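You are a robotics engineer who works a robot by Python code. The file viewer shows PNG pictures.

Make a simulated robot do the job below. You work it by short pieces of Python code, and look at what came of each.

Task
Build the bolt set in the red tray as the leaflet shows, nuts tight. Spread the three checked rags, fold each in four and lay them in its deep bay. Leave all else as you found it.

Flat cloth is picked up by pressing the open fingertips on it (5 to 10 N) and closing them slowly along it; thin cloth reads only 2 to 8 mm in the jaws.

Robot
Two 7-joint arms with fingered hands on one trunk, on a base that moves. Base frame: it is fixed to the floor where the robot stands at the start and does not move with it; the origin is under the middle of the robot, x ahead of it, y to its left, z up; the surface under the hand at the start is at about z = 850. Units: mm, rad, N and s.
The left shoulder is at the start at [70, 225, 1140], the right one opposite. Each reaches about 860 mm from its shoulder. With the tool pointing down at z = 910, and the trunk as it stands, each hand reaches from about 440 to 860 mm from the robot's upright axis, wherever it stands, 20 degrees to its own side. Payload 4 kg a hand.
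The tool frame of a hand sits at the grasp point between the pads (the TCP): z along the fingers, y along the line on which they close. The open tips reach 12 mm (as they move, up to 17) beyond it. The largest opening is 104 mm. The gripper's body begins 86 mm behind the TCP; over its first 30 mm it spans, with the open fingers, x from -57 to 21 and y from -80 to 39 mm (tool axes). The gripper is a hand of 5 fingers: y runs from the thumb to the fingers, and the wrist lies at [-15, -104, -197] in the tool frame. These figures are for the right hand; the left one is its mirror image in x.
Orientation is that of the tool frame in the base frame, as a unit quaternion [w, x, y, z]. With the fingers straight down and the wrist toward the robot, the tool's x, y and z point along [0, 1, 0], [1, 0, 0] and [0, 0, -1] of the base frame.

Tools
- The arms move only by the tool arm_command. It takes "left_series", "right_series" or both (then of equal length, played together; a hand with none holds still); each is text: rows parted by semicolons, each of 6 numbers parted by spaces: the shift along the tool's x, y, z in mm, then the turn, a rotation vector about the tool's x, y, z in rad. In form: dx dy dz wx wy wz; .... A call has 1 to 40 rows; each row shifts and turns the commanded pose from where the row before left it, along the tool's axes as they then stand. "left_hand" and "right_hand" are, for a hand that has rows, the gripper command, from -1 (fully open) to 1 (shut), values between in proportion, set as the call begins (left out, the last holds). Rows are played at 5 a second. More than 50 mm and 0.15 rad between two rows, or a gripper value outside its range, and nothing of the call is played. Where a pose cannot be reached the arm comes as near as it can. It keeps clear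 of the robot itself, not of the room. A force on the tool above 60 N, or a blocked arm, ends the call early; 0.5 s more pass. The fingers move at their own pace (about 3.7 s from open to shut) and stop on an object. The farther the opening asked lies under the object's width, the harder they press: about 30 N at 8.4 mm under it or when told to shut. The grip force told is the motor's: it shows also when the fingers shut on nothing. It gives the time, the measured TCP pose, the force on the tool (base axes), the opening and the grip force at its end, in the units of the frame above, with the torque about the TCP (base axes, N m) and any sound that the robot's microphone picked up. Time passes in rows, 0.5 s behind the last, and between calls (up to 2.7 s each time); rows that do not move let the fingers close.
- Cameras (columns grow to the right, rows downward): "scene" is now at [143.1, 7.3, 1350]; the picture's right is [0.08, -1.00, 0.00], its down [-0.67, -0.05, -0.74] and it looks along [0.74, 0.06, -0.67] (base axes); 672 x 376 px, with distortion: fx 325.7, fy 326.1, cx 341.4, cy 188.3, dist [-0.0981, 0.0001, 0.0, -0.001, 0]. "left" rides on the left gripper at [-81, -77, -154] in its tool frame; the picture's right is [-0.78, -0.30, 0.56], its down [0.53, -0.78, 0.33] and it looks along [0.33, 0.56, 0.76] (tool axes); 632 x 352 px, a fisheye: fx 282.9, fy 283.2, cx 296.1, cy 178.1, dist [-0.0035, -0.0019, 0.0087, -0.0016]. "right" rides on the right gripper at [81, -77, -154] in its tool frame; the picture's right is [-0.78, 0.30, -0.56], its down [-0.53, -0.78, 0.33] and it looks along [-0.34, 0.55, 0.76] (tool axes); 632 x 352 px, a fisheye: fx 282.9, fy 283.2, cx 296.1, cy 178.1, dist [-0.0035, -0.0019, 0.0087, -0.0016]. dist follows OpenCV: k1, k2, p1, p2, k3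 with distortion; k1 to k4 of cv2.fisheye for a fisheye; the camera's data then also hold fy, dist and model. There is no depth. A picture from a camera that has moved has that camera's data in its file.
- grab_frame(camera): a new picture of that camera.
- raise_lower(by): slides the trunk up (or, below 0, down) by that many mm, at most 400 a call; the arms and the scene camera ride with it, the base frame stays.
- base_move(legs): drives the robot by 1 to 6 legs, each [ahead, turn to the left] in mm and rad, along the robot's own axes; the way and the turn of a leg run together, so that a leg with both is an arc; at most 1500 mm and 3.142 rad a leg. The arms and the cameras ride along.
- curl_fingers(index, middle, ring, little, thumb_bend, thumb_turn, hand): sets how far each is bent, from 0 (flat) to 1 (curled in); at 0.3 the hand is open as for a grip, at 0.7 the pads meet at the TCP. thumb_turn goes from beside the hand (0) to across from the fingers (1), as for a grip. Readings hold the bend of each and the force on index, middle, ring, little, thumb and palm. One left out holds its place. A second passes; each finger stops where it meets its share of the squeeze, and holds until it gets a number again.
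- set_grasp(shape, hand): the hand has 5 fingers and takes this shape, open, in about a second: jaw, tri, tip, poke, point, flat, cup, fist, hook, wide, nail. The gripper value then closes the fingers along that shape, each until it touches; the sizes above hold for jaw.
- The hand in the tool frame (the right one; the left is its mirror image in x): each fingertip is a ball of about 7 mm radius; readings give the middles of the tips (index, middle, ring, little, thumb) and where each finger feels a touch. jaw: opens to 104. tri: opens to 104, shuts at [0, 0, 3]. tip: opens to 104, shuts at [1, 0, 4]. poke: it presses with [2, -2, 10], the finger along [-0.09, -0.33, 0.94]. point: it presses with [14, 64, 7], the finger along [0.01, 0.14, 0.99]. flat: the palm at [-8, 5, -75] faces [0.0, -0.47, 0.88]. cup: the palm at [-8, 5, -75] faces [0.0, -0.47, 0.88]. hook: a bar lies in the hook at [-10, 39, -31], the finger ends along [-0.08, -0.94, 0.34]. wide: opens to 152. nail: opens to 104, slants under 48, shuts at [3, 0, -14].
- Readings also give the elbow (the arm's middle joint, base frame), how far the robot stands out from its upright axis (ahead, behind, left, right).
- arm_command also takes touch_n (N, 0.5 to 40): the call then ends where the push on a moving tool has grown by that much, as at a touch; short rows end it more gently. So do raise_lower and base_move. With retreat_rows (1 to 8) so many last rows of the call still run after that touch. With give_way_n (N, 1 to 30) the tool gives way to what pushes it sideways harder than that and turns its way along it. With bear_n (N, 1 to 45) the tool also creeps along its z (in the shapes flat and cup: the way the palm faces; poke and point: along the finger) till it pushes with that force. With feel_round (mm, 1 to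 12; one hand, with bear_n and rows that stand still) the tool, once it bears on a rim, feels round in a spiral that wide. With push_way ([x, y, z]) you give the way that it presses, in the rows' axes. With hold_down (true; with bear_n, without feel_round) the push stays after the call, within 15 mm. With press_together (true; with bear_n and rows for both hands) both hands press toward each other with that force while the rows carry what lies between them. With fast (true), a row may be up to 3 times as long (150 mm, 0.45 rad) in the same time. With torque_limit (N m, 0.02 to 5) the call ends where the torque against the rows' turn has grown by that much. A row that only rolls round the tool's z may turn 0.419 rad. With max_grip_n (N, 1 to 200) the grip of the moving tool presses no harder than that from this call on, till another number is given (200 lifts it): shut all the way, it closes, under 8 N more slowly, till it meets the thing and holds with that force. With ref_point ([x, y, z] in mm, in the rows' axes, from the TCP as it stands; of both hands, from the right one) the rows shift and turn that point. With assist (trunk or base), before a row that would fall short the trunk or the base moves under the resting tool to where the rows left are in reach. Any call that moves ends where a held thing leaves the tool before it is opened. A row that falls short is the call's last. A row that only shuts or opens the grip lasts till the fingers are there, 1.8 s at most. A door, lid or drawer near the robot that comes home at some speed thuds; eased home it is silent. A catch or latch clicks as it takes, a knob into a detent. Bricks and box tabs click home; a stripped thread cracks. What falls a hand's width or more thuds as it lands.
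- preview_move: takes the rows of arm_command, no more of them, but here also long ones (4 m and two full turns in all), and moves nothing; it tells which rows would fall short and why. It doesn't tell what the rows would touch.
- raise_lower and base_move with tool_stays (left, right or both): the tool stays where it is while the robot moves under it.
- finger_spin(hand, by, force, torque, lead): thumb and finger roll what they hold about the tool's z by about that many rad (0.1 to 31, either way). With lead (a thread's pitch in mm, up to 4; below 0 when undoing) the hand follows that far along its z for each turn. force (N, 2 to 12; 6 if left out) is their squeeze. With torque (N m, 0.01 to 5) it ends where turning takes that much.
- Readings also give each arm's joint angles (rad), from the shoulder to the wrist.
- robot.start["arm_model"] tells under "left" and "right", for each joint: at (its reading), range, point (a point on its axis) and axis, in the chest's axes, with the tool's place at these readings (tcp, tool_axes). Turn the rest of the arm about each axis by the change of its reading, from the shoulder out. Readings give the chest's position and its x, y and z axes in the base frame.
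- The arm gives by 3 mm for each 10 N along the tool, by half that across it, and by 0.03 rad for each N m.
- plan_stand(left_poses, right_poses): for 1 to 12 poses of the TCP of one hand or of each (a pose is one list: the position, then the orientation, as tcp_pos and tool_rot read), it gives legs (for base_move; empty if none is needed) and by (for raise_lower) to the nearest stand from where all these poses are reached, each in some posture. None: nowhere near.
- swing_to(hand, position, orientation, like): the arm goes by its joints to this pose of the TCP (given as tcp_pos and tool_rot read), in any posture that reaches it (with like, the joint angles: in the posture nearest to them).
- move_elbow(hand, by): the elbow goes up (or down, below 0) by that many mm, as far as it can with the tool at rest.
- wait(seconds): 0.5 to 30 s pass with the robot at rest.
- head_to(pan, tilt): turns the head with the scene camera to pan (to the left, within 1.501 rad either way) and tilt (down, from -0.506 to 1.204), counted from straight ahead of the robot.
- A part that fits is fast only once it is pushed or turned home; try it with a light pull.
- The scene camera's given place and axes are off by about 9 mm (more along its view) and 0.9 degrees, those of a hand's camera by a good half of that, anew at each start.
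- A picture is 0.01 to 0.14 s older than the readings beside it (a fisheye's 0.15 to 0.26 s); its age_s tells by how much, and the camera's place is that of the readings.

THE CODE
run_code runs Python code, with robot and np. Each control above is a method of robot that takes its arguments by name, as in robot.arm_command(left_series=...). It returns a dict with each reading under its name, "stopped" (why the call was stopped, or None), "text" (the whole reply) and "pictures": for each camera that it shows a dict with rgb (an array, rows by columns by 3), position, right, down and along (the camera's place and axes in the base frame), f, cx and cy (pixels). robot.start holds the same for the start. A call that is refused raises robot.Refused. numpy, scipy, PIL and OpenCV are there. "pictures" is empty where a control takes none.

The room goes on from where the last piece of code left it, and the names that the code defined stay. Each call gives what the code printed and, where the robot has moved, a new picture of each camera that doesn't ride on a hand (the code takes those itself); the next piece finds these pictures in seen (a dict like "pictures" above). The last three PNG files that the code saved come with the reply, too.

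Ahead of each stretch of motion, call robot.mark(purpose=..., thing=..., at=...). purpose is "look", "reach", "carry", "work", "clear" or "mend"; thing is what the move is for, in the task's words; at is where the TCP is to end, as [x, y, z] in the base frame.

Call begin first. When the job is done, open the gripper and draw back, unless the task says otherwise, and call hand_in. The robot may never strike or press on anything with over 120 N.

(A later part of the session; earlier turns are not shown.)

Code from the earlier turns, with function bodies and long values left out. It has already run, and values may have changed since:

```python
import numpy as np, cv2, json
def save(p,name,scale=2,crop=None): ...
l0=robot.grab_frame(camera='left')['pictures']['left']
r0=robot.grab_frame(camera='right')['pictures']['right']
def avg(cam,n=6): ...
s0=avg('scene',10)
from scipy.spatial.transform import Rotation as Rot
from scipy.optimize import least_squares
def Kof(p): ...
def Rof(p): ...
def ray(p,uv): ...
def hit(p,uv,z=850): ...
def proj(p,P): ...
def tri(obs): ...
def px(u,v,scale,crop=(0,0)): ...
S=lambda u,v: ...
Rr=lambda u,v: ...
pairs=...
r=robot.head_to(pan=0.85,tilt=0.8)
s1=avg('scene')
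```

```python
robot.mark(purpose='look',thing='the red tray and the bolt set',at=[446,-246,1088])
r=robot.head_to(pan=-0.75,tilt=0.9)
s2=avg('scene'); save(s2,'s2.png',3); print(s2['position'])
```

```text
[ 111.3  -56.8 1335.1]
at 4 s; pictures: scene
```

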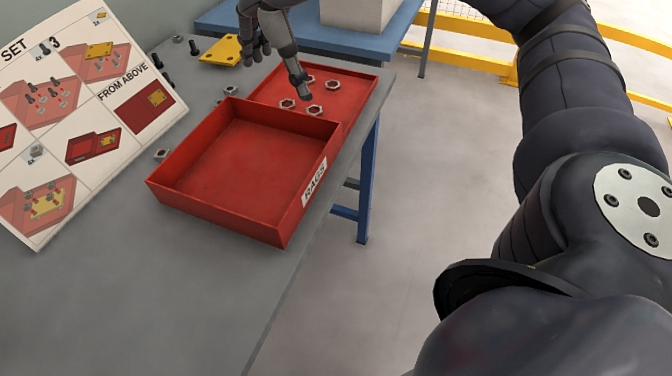

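View /workdir/runs/start0/s2.png

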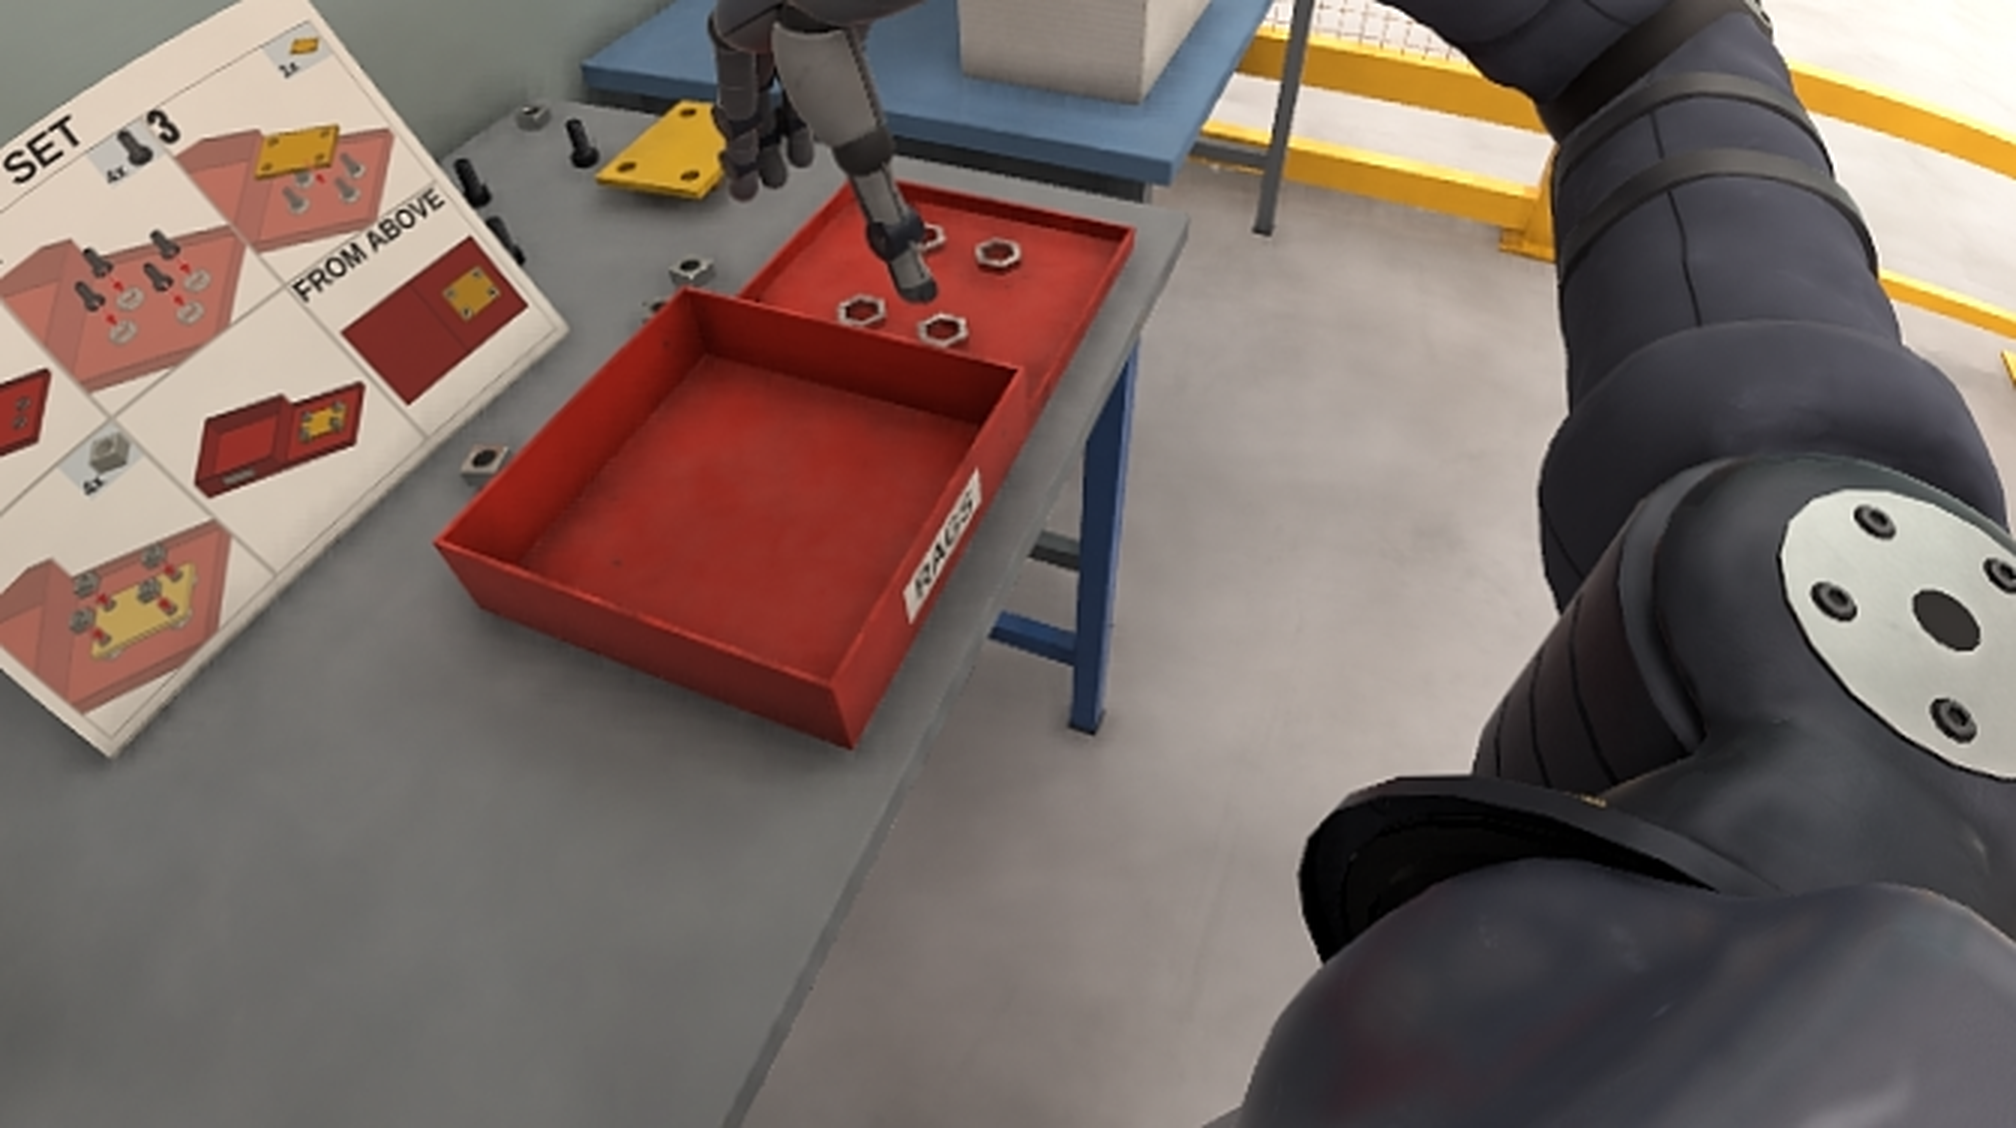

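```python
CAL={'scene':np.zeros(6),'left':np.zeros(6),'right':np.zeros(6)}
def cor(p,cam=None,c=None):
    cam=cam or p['cam']
    c=CAL[cam] if c is None else c
    R=Rof(p); R2=R@Rot.from_rotvec(c[:3]).as_matrix()
    q=dict(p); q['position']=np.array(p['position'],float)+R@c[3:]; q['right'],q['down'],q['along']=R2.T
    return q
for p in (s0,s1,s2): p['cam']='scene'
l0['cam']='left'; r0['cam']='right'
OBS={}
def ob(name,p,uv): OBS.setdefault(name,[]).append((p,np.array(uv,float)))
for k,(a,b) in pairs.items():
    ob(k,s0,S(*a)); ob(k,r0,Rr(*b))
for k,a in {'tray FL top':(436,543),'tray FR top':(685,288),'tray NL top':(833,686),'nutA':(484,458),'nutC':(691,265),'nutD':(534,112),'boltA top':(573,122),'pl1':(626,167),'pl2':(688,113),'pl4':(690,175),'pk1':(862,310),'pk2':(943,328),'leaf BL':(110,757),'leaf BR':(570,329),'tray NL bot':(852,748),'tray FL bot':(479,606),'tray NR top':(1020,369),'sh NR':(1134,228),'speck':(615,563)}.items(): ob(k,s2,S(*a))
for k,a in {'tray NL bot':(1402,1009),'tray FL bot':(1165,657),'tray NR top':(1790,771),'sh NR':(1974,688),'leaf TL':(768,153),'speck':(1292,695)}.items(): ob(k,s0,S(*a))
for k,a in {'leaf TL':(1688,124),'leaf BL':(1531,579),'nutA':(1961,772),'tray FL top':(1884,784),'tray FL bot':(1818,847),'speck':(1930,967)}.items(): ob(k,s1,S(*a))
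for k,a in {'leaf TL':(401,69),'leaf BL':(825,396),'nutA':(1153,81),'tray FL top':(1204,179),'tray FL bot':(1207,251),'speck':(1349,216)}.items(): ob(k,l0,Rr(*a))
ob('speck',r0,Rr(433,374))
ZP={'tray NL bot':(850,2),'tray FL bot':(850,2),'leaf BL':(851,3),'leaf BR':(851,3)}
def BA(names=None,verbose=True,sig=0.5):
    names=names or [k for k in OBS if len(OBS[k])>1]
    cams=list(CAL)
    X0=np.array([tri([(cor(p),uv) for p,uv in OBS[k]])[0] for k in names])
    def f(x):
        c={cam:x[6*i:6*i+6] for i,cam in enumerate(cams)}
        X=x[18:].reshape(-1,3); res=[]; cache={}
        for k,P in zip(names,X):
            for p,uv in OBS[k]:
                if id(p) not in cache: cache[id(p)]=cor(p,c=c[p['cam']])
                res+=list((proj(cache[id(p)],P)-uv)/sig)
            if k in ZP: res.append((P[2]-ZP[k][0])/ZP[k][1])
            if k in KP: res+=list((P-KP[k][0])/KP[k][1])
        for cam in cams:
            s=1 if cam=='scene' else .6
            res+=list(c[cam][:3]/(0.01*s))+list(c[cam][3:]/(5.5*s))
        return np.array(res)
    x0=np.r_[np.concatenate([CAL[c] for c in cams]),X0.ravel()]
    o=least_squares(f,x0,loss='soft_l1',f_scale=2,x_scale='jac')
    for i,cam in enumerate(cams): CAL[cam]=o.x[6*i:6*i+6].copy()
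    P=dict(zip(names,o.x[18:].reshape(-1,3)))
    if verbose:
        for cam in cams: print(cam,CAL[cam][:3]*1000,CAL[cam][3:])
        for k in names: print(k,P[k],[round(float(np.linalg.norm(proj(cor(p),P[k])-uv)),1) for p,uv in OBS[k]])
    return P
KP={}
P=BA()
for k,(p,a) in {'e1':(s2,(724,1126)),'e2':(s2,(1185,215)),'e0':(s1,(890,1070)),'backR':(s2,(545,95))}.items(): print(k,hit(cor(p),S(*a)))
print('leg foot',hit(cor(s2),S(1085,725),0))
```

```text
scene [ 3.2 -0.4 15.8] [-5.2  7.3 12.7]
left [ 0.3 -0.3 -7.6] [-5.2 -5.4 -3.5]
right [ 5.8 -2.2  5.5] [-2.  -1.9 -1.8]
tray FL top [604.4 -46.  910.4] [0.7, 0.4, 0.3, 1.0, 0.7]
tray FR top [ 714.5 -279.7  908.2] [0.3, 0.2, 0.1]
tray NL top [ 365.9 -156.4  915.6] [0.8, 0.1, 0.7]
nutA [ 714.2 -101.7  860.9] [0.2, 0.3, 0.2, 0.4, 0.3]
nutB [ 785.8 -282.   852. ] [0.1, 0.1]
nutC [ 811.5 -326.1  858.5] [0.1, 0.2, 0.4]
nutD [1214.2 -360.9  849.8] [0.5, 0.4, 0.6]
boltA top [1074.9 -356.   884.9] [0.2, 0.3, 0.3]
pl1 [ 992.  -364.2  864.6] [0.1, 0.2, 0.1]
pl2 [1059.9 -469.3  857.3] [0.2, 0.3, 0.2]
pl3 [ 984.1 -497.   864.7] [0.1, 0.1]
pl4 [ 929.1 -397.5  866.1] [0.1, 0.1, 0.0]
pk1 [ 653.1 -386.1  863.4] [0.2, 0.1, 0.2]
pk2 [ 589.9 -413.8  865.3] [0.4, 0.2, 0.4]
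pk3 [ 695.7 -481.7  867. ] [0.2, 0.2]
leaf BL [664.1 180.7 851.6] [0.8, 0.3, 0.3, 0.5, 0.2]
leaf BR [ 823.1 -216.7  850. ] [0.3, 0.5, 0.9]
tray NL bot [ 365.1 -157.   850.8] [0.6, 0.5]
tray FL bot [604.7 -45.7 849. ] [0.5, 0.2, 1.5, 0.4]
tray NR top [ 465.5 -377.1  922.5] [0.1, 0.1]
sh NR [ 570.3 -603.8  876.9] [0.1, 0.1]
speck [ 571.1 -125.9  852.8] [0.3, 0.3, 0.3, 0.1, 0.4]
leaf TL [ 818.   239.9 1111.9] [0.2, 0.2, 0.1]
e1 [256.7   0.2 850. ]
e2 [ 580.3 -684.9  850. ]
e0 [150.9 224.2 850. ]
backR [1241.7 -388.7  850. ]
leg foot [ 600.  -623.7    0. ]
at 4 s; pictures: none, as the robot has not moved
```

```python
TH=np.radians(25.3); U=np.array([np.cos(TH),np.sin(TH),0]); V=np.array([-np.sin(TH),np.cos(TH),0])
def T2B(u,v,z=850): return u*U+v*V+np.array([0,0,z])
def B2T(P): P=np.array(P,float); return np.stack([P[...,:2]@U[:2],P[...,:2]@V[:2]]+([P[...,2]] if P.shape[-1]>2 else []),-1)
AM=robot.start['arm_model']
def rotm(a,t):
    a=np.array(a,float);a/=np.linalg.norm(a);K=np.array([[0,-a[2],a[1]],[a[2],0,-a[0]],[-a[1],a[0],0]]);return np.eye(3)+np.sin(t)*K+(1-np.cos(t))*K@K
def fk(h,q,full=False):
    m=AM[h]; R=np.eye(3); t=np.zeros(3); pts=[];axs=[]
    for i in range(7):
        p=np.array(m['point'][i]); pts.append(R@p+t); axs.append(R@np.array(m['axis'][i]))
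        Ri=rotm(m['axis'][i],q[i]-m['at'][i]); t=t+R@(p-Ri@p); R=R@Ri
    P=R@np.array(m['tcp'])+t; Rt=R@np.array(m['tool_axes']).T
    return (P,Rt,np.array(pts),np.array(axs)) if full else (P,Rt)
def ik(h,P,R,q0=None,it=60):
    m=AM[h]; q=np.array(m['at'] if q0 is None else q0,float); lo,hi=np.array(m['range']).T; lo=lo+.03; hi=hi-.03
    for i in range(it):
        p,Rt,pts,axs=fk(h,q,True)
        e=np.r_[(P-p)/300,Rot.from_matrix(R@Rt.T).as_rotvec()]
        if np.linalg.norm(e)<1e-3: break
        J=np.r_[np.cross(axs,p-pts).T/300,axs.T]
        w=np.ones(7)
        for k in range(3):
            Jw=J*w; dq=w*(Jw.T@np.linalg.solve(Jw@Jw.T+1e-3*np.eye(6),e))
            bad=((q<=lo+1e-6)&(dq<0))|((q>=hi-1e-6)&(dq>0))
            if not bad.any(): break
            w[bad]=0
        dq*=min(1,.3/np.abs(dq).max()); q=np.clip(q+dq,lo,hi)
    return q,np.linalg.norm(e)
def Rdown(yaw):
    c,s=np.cos(yaw),np.sin(yaw)
    return np.array([[-s,c,0],[c,s,0],[0,0,-1.]]).T
def quat(R): q=Rot.from_matrix(R).as_quat(); return [q[3],q[0],q[1],q[2]]
def Rq(q): return Rot.from_quat([q[1],q[2],q[3],q[0]]).as_matrix()
for cz in (1140,1240):
  for yaw in (0,0.6,-0.6):
    print('chest',cz,'yaw',yaw)
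    for y in range(100,-801,-100):
        print('%5d'%y,''.join('#' if ik('right',np.array([x,y,875-cz]),Rdown(yaw))[1]<5e-3 else '.' for x in range(100,951,25)))
```

```text
chest 1140 yaw 0
  100 .....#####################.........
    0 ........####################.......
 -100 ............#################......
 -200 .............################......
 -300 ............#################......
 -400 .........###################.......
 -500 ...#######################.........
 -600 ########################...........
 -700 ####################...............
 -800 #############......................
chest 1140 yaw 0.6
  100 ..########################.........
    0 .........##################........
 -100 ............################.......
 -200 ............################.......
 -300 ..........#################........
 -400 ..########################.........
 -500 ########################...........
 -600 #####################..............
 -700 ################...................
 -800 ...................................
chest 1140 yaw -0.6
  100 .......################............
    0 ........##################.........
 -100 .........###################.......
 -200 ............################.......
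 -300 ............#################......
 -400 ...........#################.......
 -500 .....######################........
 -600 #########################..........
 -700 ######################.............
 -800 #################..................
chest 1240 yaw 0
  100 ....#####################..........
    0 ...########################........
 -100 .........###################.......
 -200 ...........#################.......
 -300 ..........##################.......
 -400 ###########################........
 -500 #########################..........
 -600 #######################............
 -700 ###################................
 -800 #######...#........................
chest 1240 yaw 0.6
  100 .########################..........
    0 ......####################.........
 -100 .........##################........
 -200 .........##################........
 -300 ......#####################........
 -400 #########################..........
 -500 #######################............
 -600 ####################...............
 -700 #########.####.....................
 -800 ...................................
chest 1240 yaw -0.6
  100 .......###############.............
    0 .......##################..........
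 -100 .......####################........
 -200 ..........##################.......
 -300 ..........##################.......
 -400 ........###################........
 -500 ##########################.........
 -600 ########################...........
 -700 #####################..............
 -800 ################...................
at 4 s; pictures: none, as the robot has not moved
```

```python
for k,a in {'bB':(743,150),'bC':(792,106),'bA':(865,172)}.items(): print(k,B2T(hit(cor(r0),Rr(*a),856)))
for k in P: print(k,B2T(P[k]))
def reach(h,st,Pt,yawT,cz=1140,q0=None):
    u,v,hd=st; d=np.array(Pt[:2])-[u,v]; c,s=np.cos(hd),np.sin(hd)
    pc=np.array([c*d[0]+s*d[1],-s*d[0]+c*d[1],Pt[2]-cz])
    return ik(h,pc,Rdown(yawT-hd),q0,40)[1]<5e-3
yaws=np.radians(np.arange(-60,91,15))
def show(st,cz,pts):
    print('stand',st[0],st[1],round(np.degrees(st[2])),'cz',cz,' | '.join(k+' '+''.join('#' if reach('right',st,p,y,cz) else '.' for y in yaws) for k,p in pts.items()))
pts={'pk2':(357,-626,890),'pk4':(355,-731,890),'pk1':(425,-628,890),'bA':(820,-781,878),'bC':(850,-670,878),'plate':(711,-814,865),'nD':(943,-845,860),'nA':(602,-397,860)}
for st in [(20,-500,0),(20,-500,.35),(40,-450,.35),(40,-560,.35),(40,-500,.7),(40,-560,.7),(60,-560,1.0)]:
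    for cz in (1140,1260): show(st,cz,pts)
```

```text
bB [ 758.6 -607.8  856. ]
bC [ 869.3 -683.   856. ]
bA [ 813.3 -779.   856. ]
tray FL top [ 526.8 -299.9  910.4]
tray FR top [ 526.5 -558.2  908.2]
tray NL top [ 264.  -297.7  915.6]
nutA [ 602.3 -397.2  860.9]
nutB [ 589.9 -590.8  852. ]
nutC [ 594.3 -641.6  858.5]
nutD [ 943.5 -845.2  849.8]
boltA top [ 819.6 -781.2  884.9]
pl1 [ 741.2 -753.2  864.6]
pl2 [ 757.7 -877.2  857.3]
pl3 [ 677.3 -869.9  864.7]
pl4 [ 670.1 -756.5  866.1]
pk1 [ 425.5 -628.1  863.4]
pk2 [ 356.4 -626.2  865.3]
pk3 [ 423.1 -732.8  867. ]
leaf BL [ 677.7 -120.5  851.6]
leaf BR [ 651.5 -547.7  850. ]
tray NL bot [ 262.9 -298.   850.8]
tray FL bot [ 527.1 -299.8  849. ]
tray NR top [ 259.7 -539.9  922.5]
sh NR [ 257.6 -789.6  876.9]
speck [ 462.5 -357.9  852.8]
leaf TL [ 842.1 -132.7 1111.9]
stand 20 -500 0 cz 1140 pk2 .#.......## | pk4 ........### | pk1 ########### | bA ..###...... | bC ........... | plate #########.. | nD ........... | nA .##########
stand 20 -500 0 cz 1260 pk2 .########## | pk4 ##...###### | pk1 ########### | bA ........... | bC ........... | plate #########.. | nD ........... | nA .##########
stand 20 -500 20 cz 1140 pk2 ........... | pk4 ..........# | pk1 .........## | bA ########... | bC ########... | plate ########### | nD ........... | nA ###########
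stand 20 -500 20 cz 1260 pk2 .........## | pk4 .......#### | pk1 ####..##### | bA #######.... | bC .######.... | plate ########### | nD ........... | nA ###########
stand 40 -450 20 cz 1140 pk2 ........... | pk4 .........## | pk1 .........## | bA ########... | bC ########... | plate ########### | nD ........... | nA ###########
stand 40 -450 20 cz 1260 pk2 .........## | pk4 ......##### | pk1 ##.....#### | bA #######.... | bC ########... | plate ########### | nD ........... | nA ###########
stand 40 -560 20 cz 1140 pk2 ........... | pk4 ........... | pk1 ..........# | bA #########.. | bC #########.. | plate ########### | nD ........... | nA ###########
stand 40 -560 20 cz 1260 pk2 ..........# | pk4 .........## | pk1 .####..#### | bA #########.. | bC .#######... | plate ########### | nD ........... | nA ###########
stand 40 -500 40 cz 1140 pk2 ........... | pk4 ........... | pk1 ........... | bA ##########. | bC ##########. | plate ########### | nD ..##....... | nA ###########
stand 40 -500 40 cz 1260 pk2 ........... | pk4 .......#### | pk1 ........### | bA #########.. | bC #########.. | plate ########### | nD ........... | nA ###########
stand 40 -560 40 cz 1140 pk2 ........... | pk4 ........... | pk1 ........... | bA ########### | bC ########### | plate ########### | nD .####...... | nA ###########
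stand 40 -560 40 cz 1260 pk2 ........... | pk4 .........## | pk1 .........## | bA ##########. | bC ##########. | plate ########### | nD ........... | nA ###########
stand 60 -560 57 cz 1140 pk2 ........... | pk4 ........... | pk1 ........... | bA ########### | bC ########### | plate ########### | nD ######..... | nA ###########
stand 60 -560 57 cz 1260 pk2 ........... | pk4 ........... | pk1 ..........# | bA ##########. | bC #########.# | plate ########### | nD #####...... | nA ###########
at 4 s; pictures: none, as the robot has not moved
```

```python
print(B2T(tri([(cor(s0),S(1478,255)),(cor(s2),S(583,66)),(cor(r0),Rr(937,146))])[0]))
for z in (750,800,850):
    print(z,[B2T(hit(cor(s2),S(*a),z)) for a in [(583,66),(1172,165),(960,70),(1142,102)]])
print(B2T(hit(cor(s2),S(1263,232),0)),B2T(hit(cor(s2),S(1520,258),0)))
for st in [(30,-480,.26),(30,-460,.2),(40,-440,.17)]:
    for cz in (1100,1140,1300,1340): show(st,cz,pts)
```

```text
[ 981.9 -975.4  839.9]
750 [array([ 1148.5, -1137.3,   750. ]), array([  304.8, -1128. ,   750. ]), array([  632.3, -1272.5,   750. ]), array([  381.3, -1266.6,   750. ])]
800 [array([ 1055. , -1046.3,   800. ]), array([  285.3, -1037.8,   800. ]), array([  584. , -1169.7,   800. ]), array([  355. , -1164.3,   800. ])]
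850 [array([ 961.6, -955.3,  850. ]), array([ 265.8, -947.7,  850. ]), array([  535.8, -1066.9,   850. ]), array([  328.8, -1062. ,   850. ])]
[  305.9 -2251.2     0. ] [ -303.7 -2388.3     0. ]
stand 30 -480 15 cz 1100 pk2 ........... | pk4 .........## | pk1 #........## | bA ########... | bC ########... | plate ########### | nD ........... | nA ###########
stand 30 -480 15 cz 1140 pk2 ........... | pk4 .........## | pk1 #........## | bA ########... | bC ########... | plate ########### | nD ........... | nA ###########
stand 30 -480 15 cz 1300 pk2 .##...##### | pk4 #....###### | pk1 ########### | bA ######..... | bC ..####..... | plate ##########. | nD ........... | nA ###########
stand 30 -480 15 cz 1340 pk2 .########## | pk4 ########### | pk1 ########### | bA .#####..... | bC ........... | plate #########.. | nD ........... | nA ###########
stand 30 -460 11 cz 1100 pk2 ........... | pk4 .........## | pk1 #.......### | bA #######.... | bC .######.... | plate ########### | nD ........... | nA ###########
stand 30 -460 11 cz 1140 pk2 ........... | pk4 .........## | pk1 #.......### | bA #######.... | bC .######.... | plate ########### | nD ........... | nA ###########
stand 30 -460 11 cz 1300 pk2 .###..##### | pk4 ##..####### | pk1 ########### | bA .#####..... | bC ...#....... | plate #########.. | nD ........... | nA ###########
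stand 30 -460 11 cz 1340 pk2 ########### | pk4 ########### | pk1 ########### | bA ..##....... | bC ........... | plate ########... | nD ........... | nA ###########
stand 40 -440 10 cz 1100 pk2 ........... | pk4 ........### | pk1 ........### | bA #######.... | bC #######.... | plate ########### | nD ........... | nA ###########
stand 40 -440 10 cz 1140 pk2 ..........# | pk4 ........### | pk1 ........### | bA #######.... | bC .######.... | plate ########### | nD ........... | nA ###########
stand 40 -440 10 cz 1300 pk2 .##...##### | pk4 ##.######## | pk1 ########### | bA .#####..... | bC ...##...... | plate #########.. | nD ........... | nA ###########
stand 40 -440 10 cz 1340 pk2 ########### | pk4 ########### | pk1 ########### | bA ..##....... | bC ........... | plate ########... | nD ........... | nA ###########
at 4 s; pictures: none, as the robot has not moved
```

```python
LOG=[]
def brief(r,h='right'):
    global LAST
    LAST=r
    hs=['left','right'] if h=='both' else [h]
    s='t %.1f stop %s'%(r['time'],r['stopped'])
    for h in hs:
        s+=' | %s T%s F%s gap %.1f gf %.1f'%(h[0],B2T(r[h+'_tcp_pos']),np.array(r[h+'_force']),r[h+'_finger_gap'],r[h+'_grasp_force'])
    known=('time','left_','right_','trunk travel','robot x','stands out','chest ','head pan')
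    ex=[l for l in r['text'].split('\n') if not l.startswith(known)]
    print(s,*ex)
    return r
robot.mark(purpose='reach',thing='the bolt set',at=list(T2B(517,-617,1088)))
r=robot.base_move(legs=[[0,-1.065],[471,0],[0,1.716]]); brief(r,'both'); print(r['robot x, y, heading'],r['chest position'],r['chest axes'])
r=robot.head_to(pan=-0.45,tilt=0.75); LAST=r
def snap(cam,n=4):
    p=avg(cam,n); p['cam']=cam; return p
s3=snap('scene'); save(s3,'s3.png',3)
r1=snap('right'); save(r1,'r1.png',3)
```

```text
t 13.2 stop None | l T[ 486.7 -193.1 1021.6] F[ 0.9 -0.2 -0.7] gap 103.7 gf 0.1 | r T[ 517.3 -619.6 1088. ] F[-0.5  1.4  0.4] gap 103.7 gf 0.1
[227.4, -408.8, 0.642] [228.2, -409.3, 1140.1] [[0.8004, 0.5994, -0.0002], [-0.5994, 0.8004, 0.0005], [0.0004, -0.0003, 1.0]]
at 14 s; pictures: scene, r1.png
```

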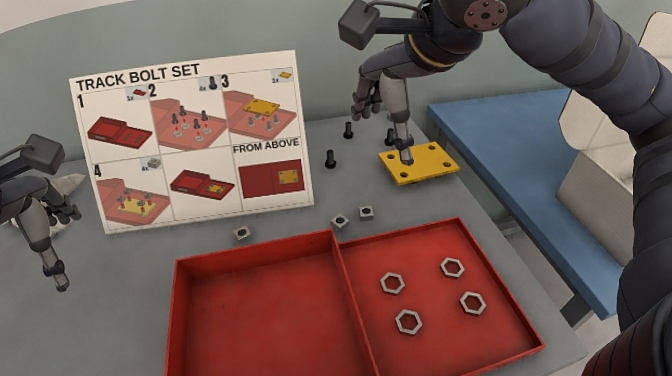

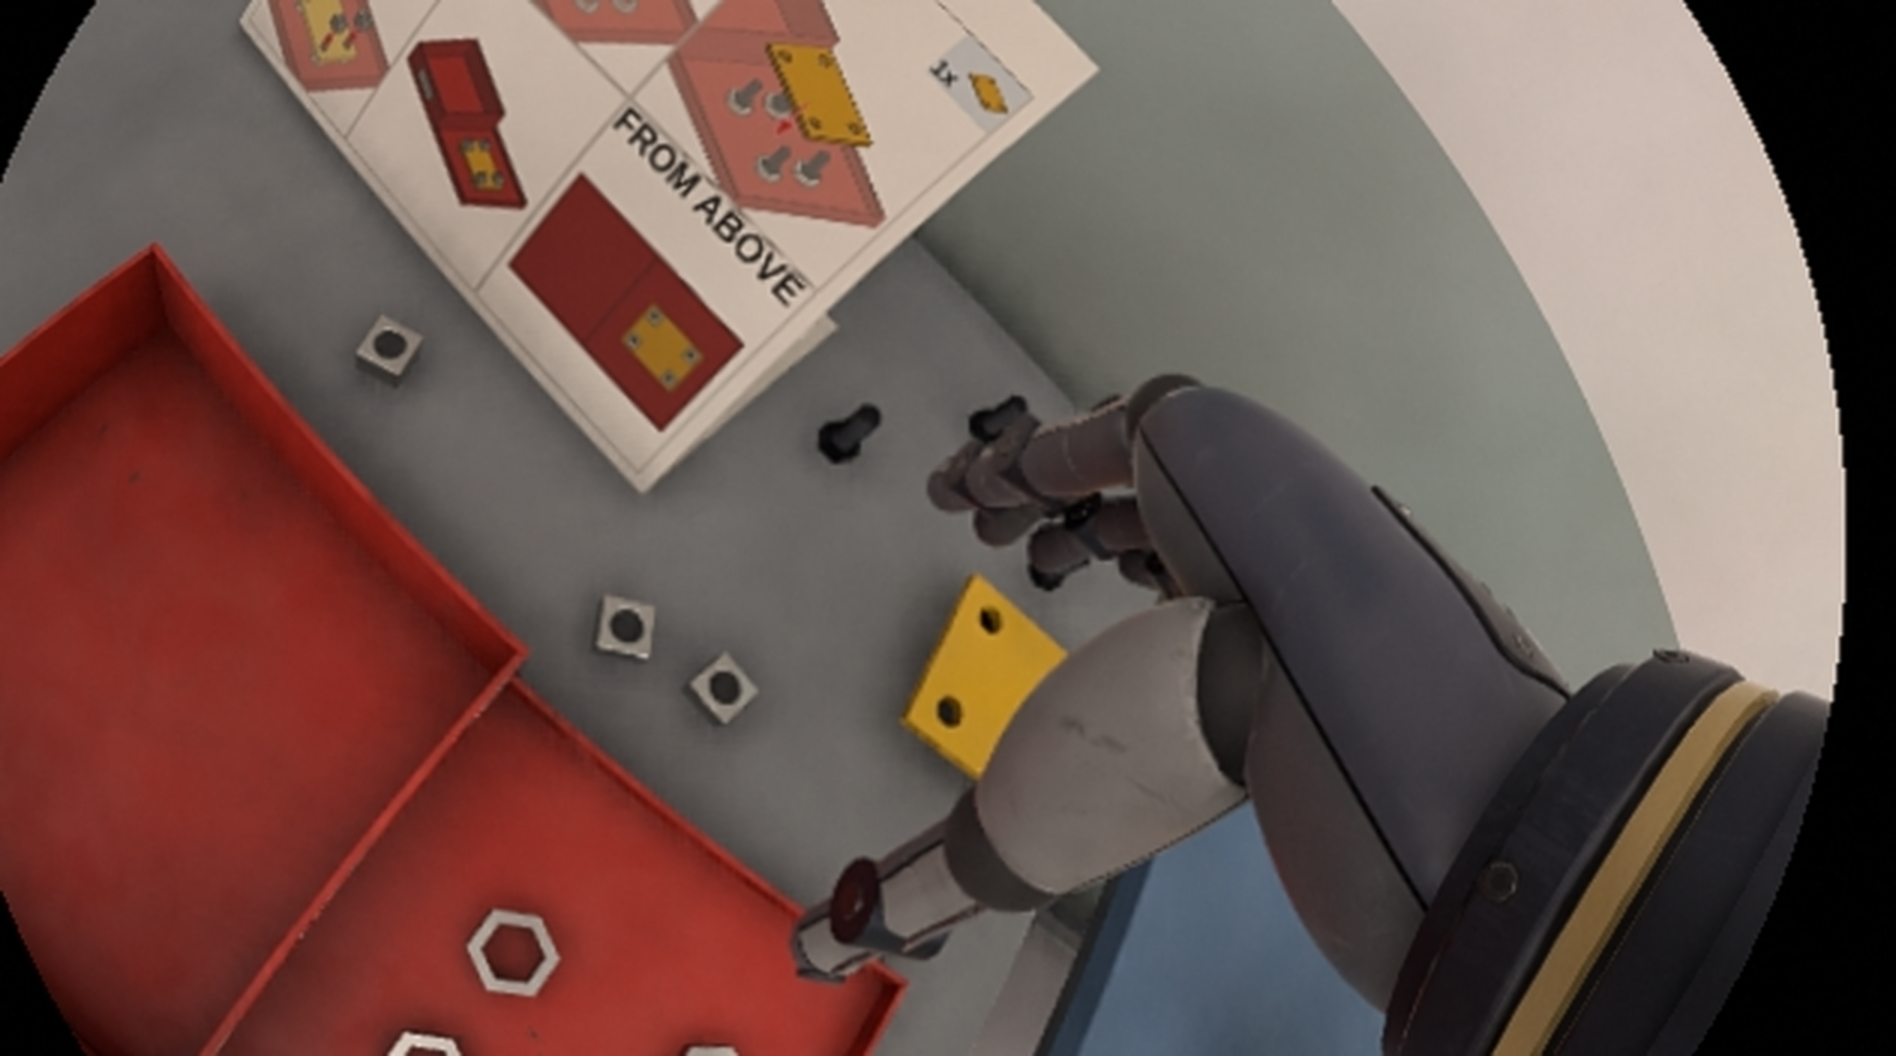

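View /workdir/runs/start0/s3.png

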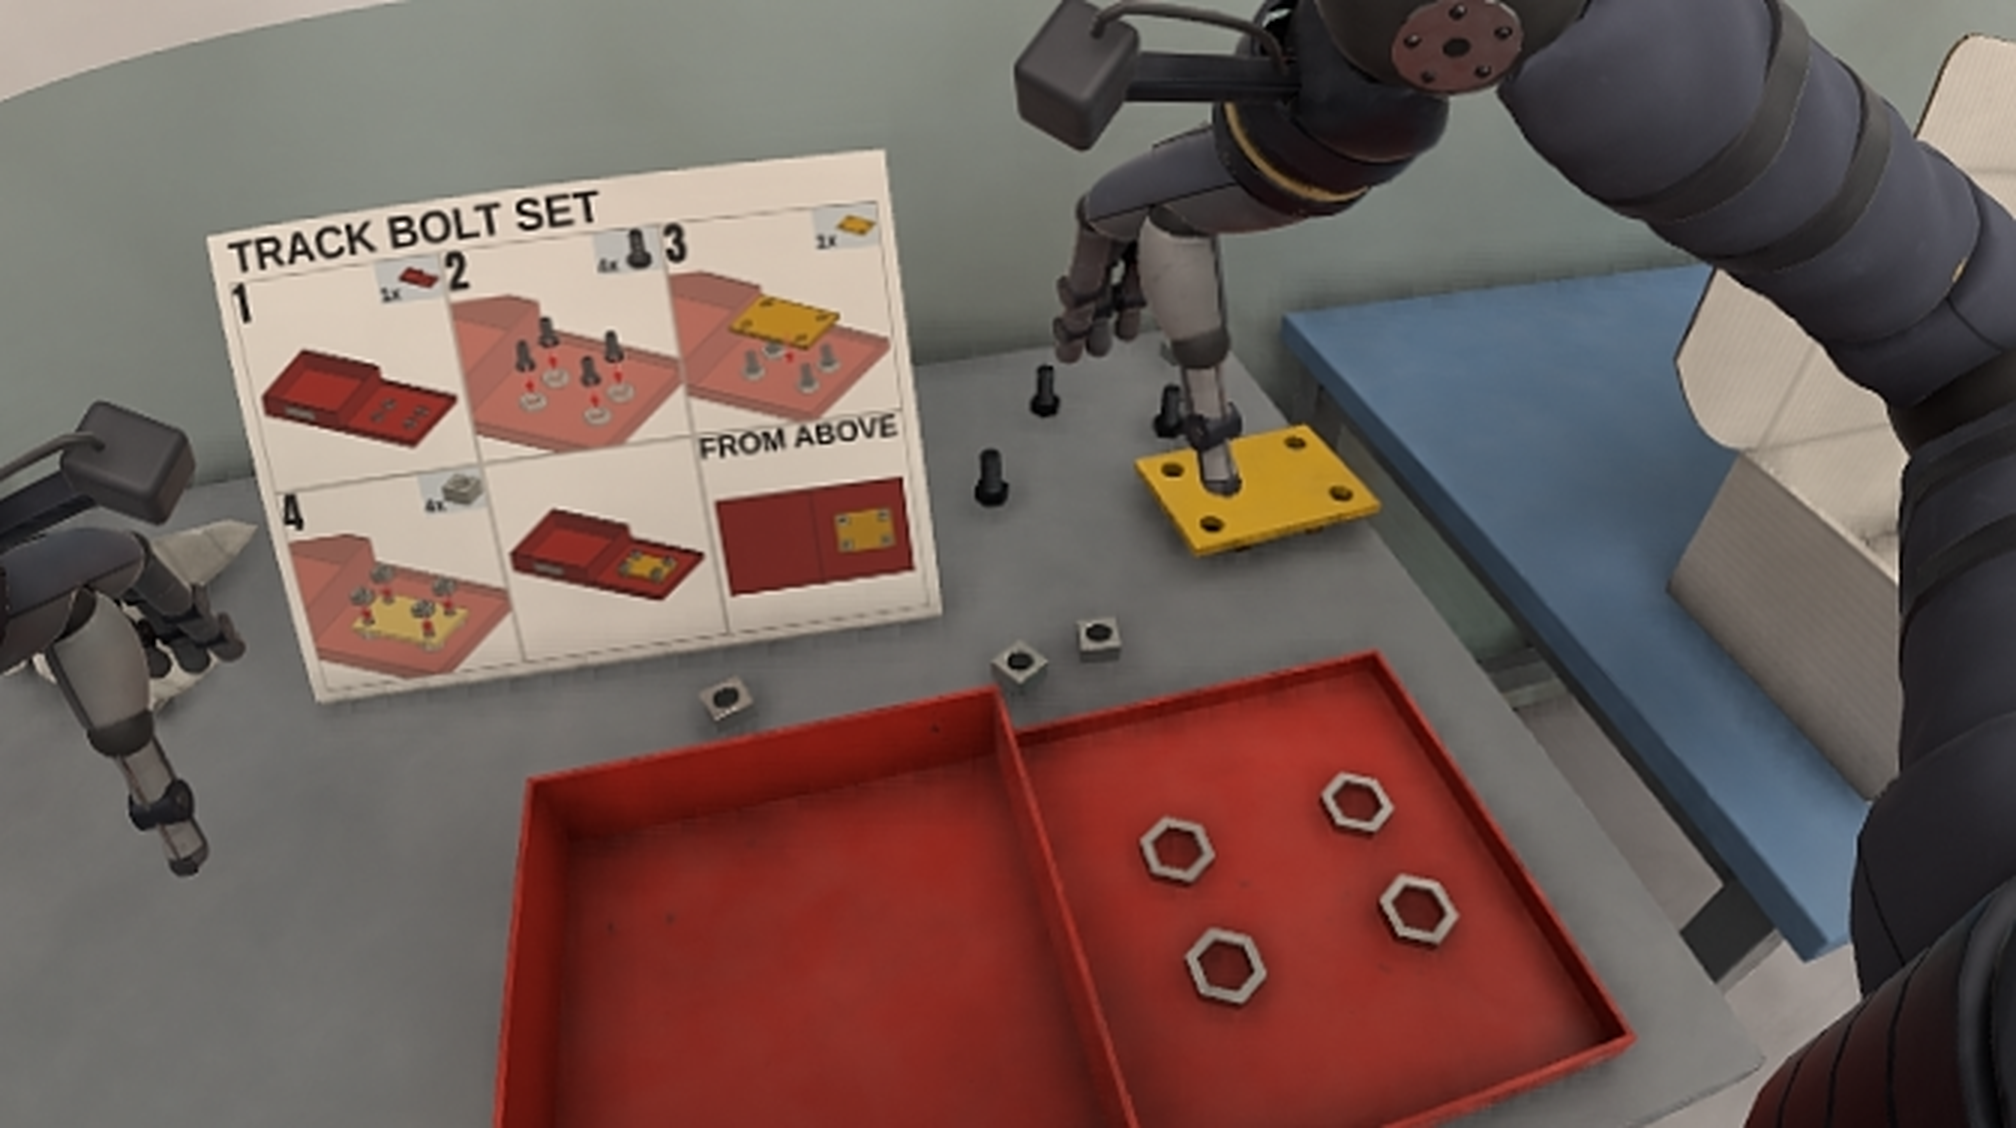

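```python
l1=snap('left'); save(l1,'a.png',3)
save(s3,'b.png',8,(290,95,490,245))
save(r0,'c.png',8,(270,10,410,135))
```

```text
at 14 s; pictures: a.png, b.png, c.png
```

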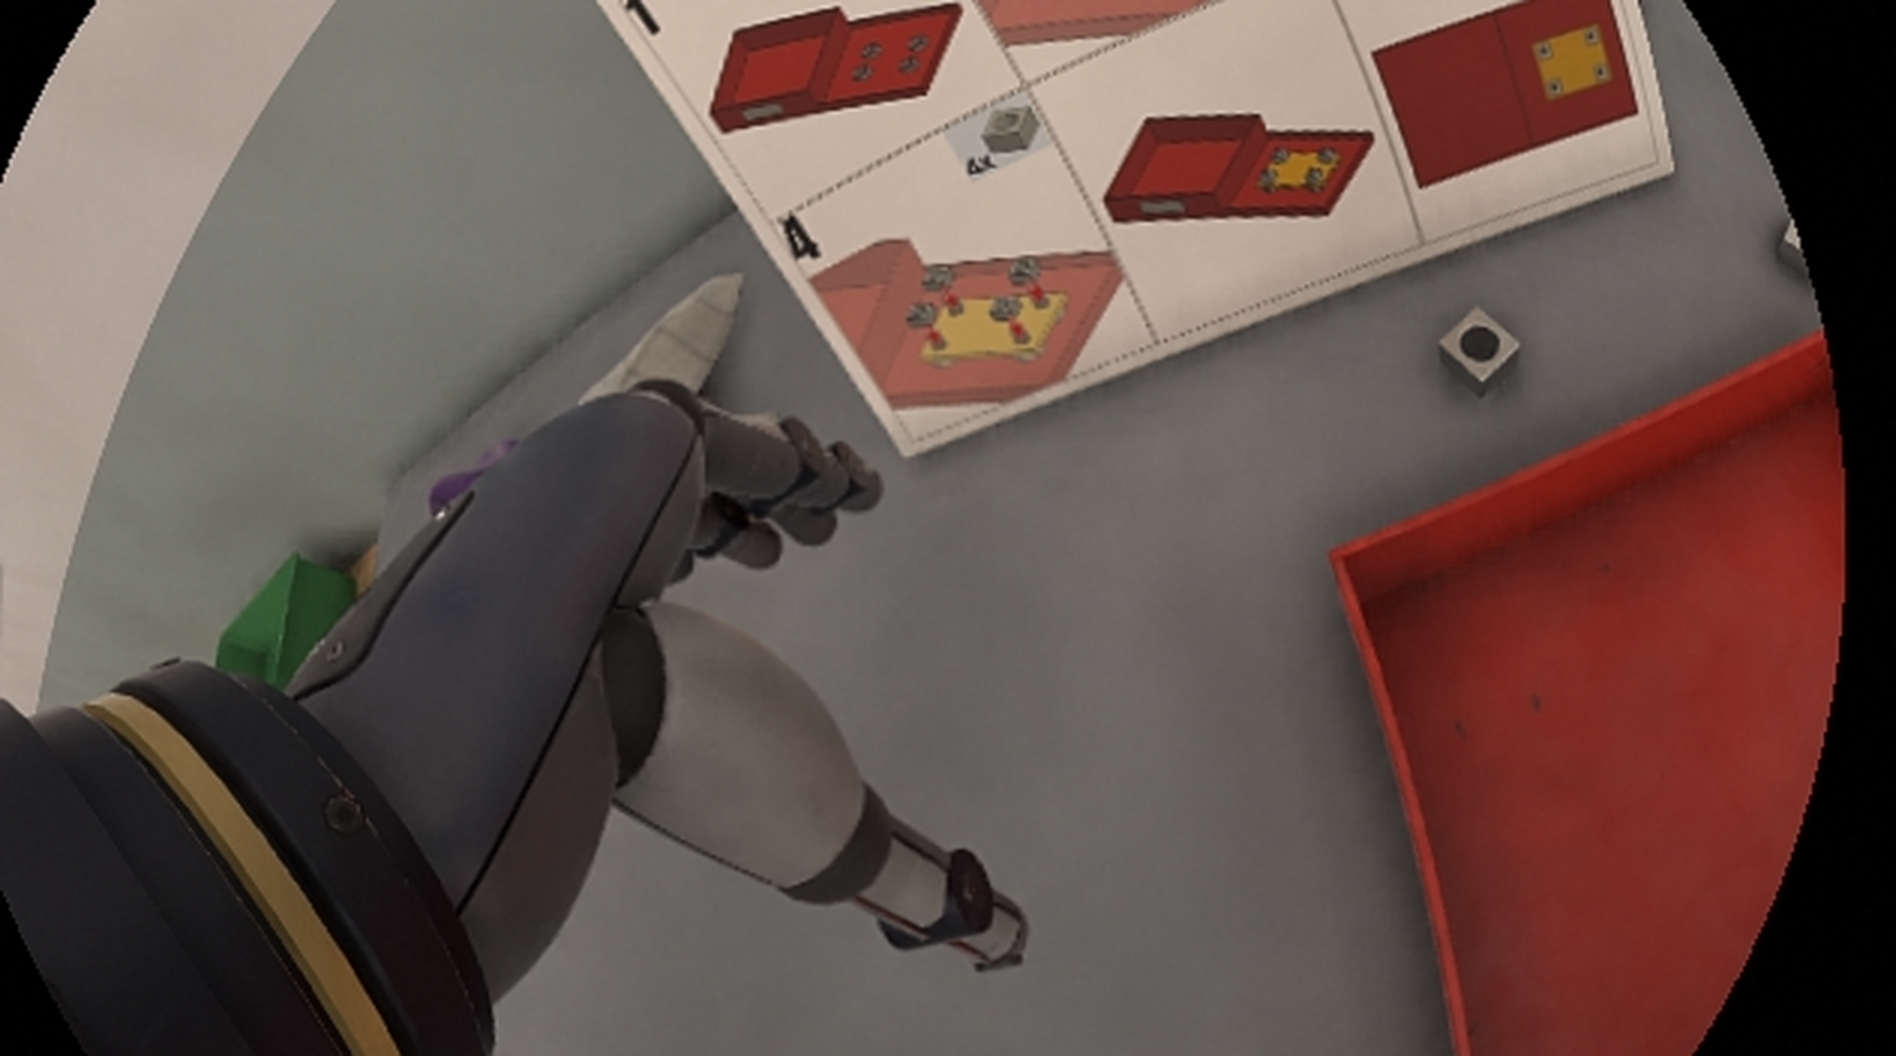

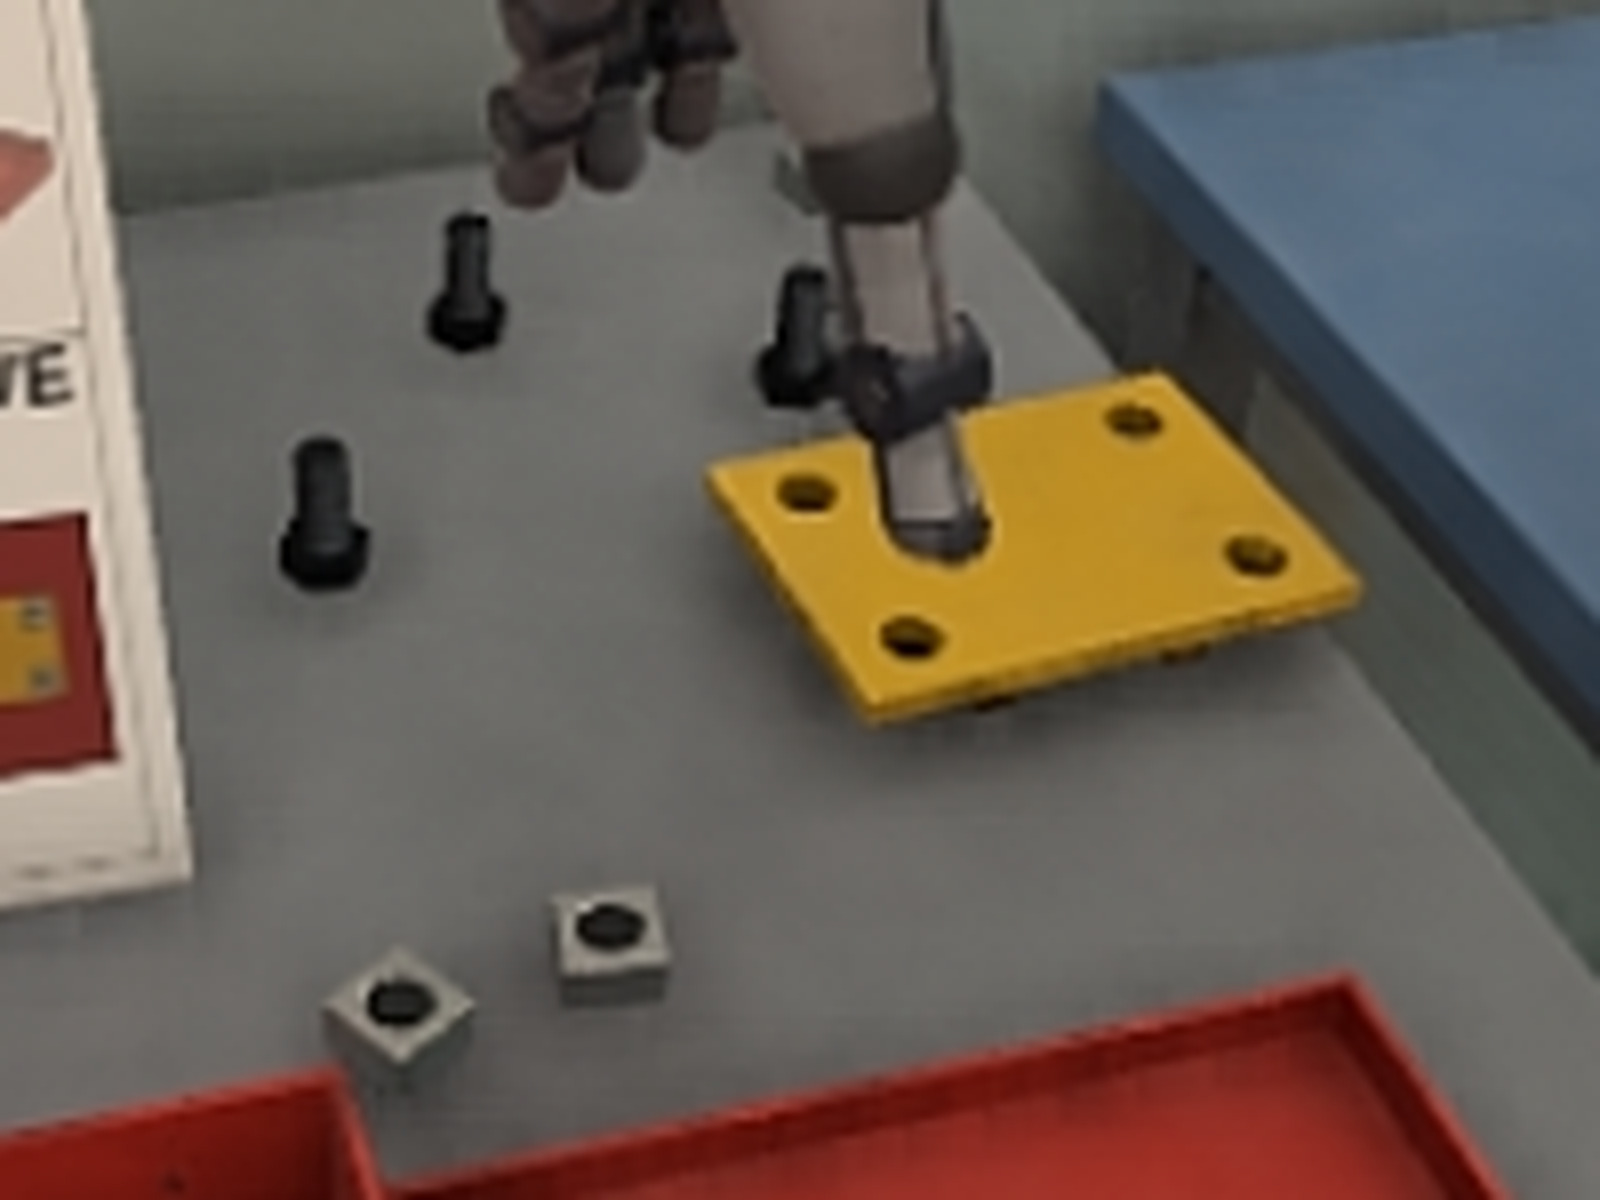

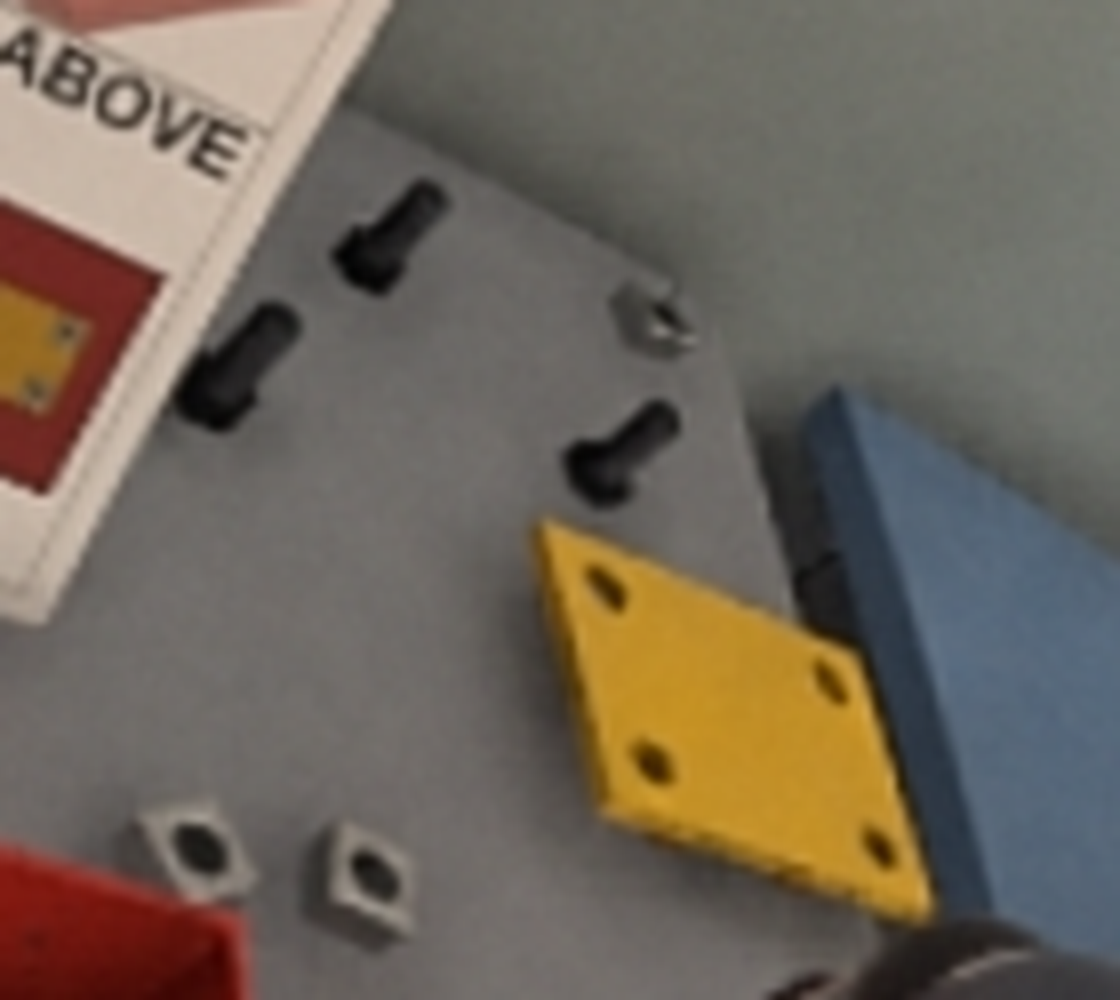

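```python
robot.mark(purpose='look',thing='the fourth bolt',at=list(LAST['right_tcp_pos']))
LAST=robot.head_to(pan=0.75,tilt=0.62)
s4=snap('scene'); save(s4,'a.png',3)
```

```text
at 16 s; pictures: scene
```

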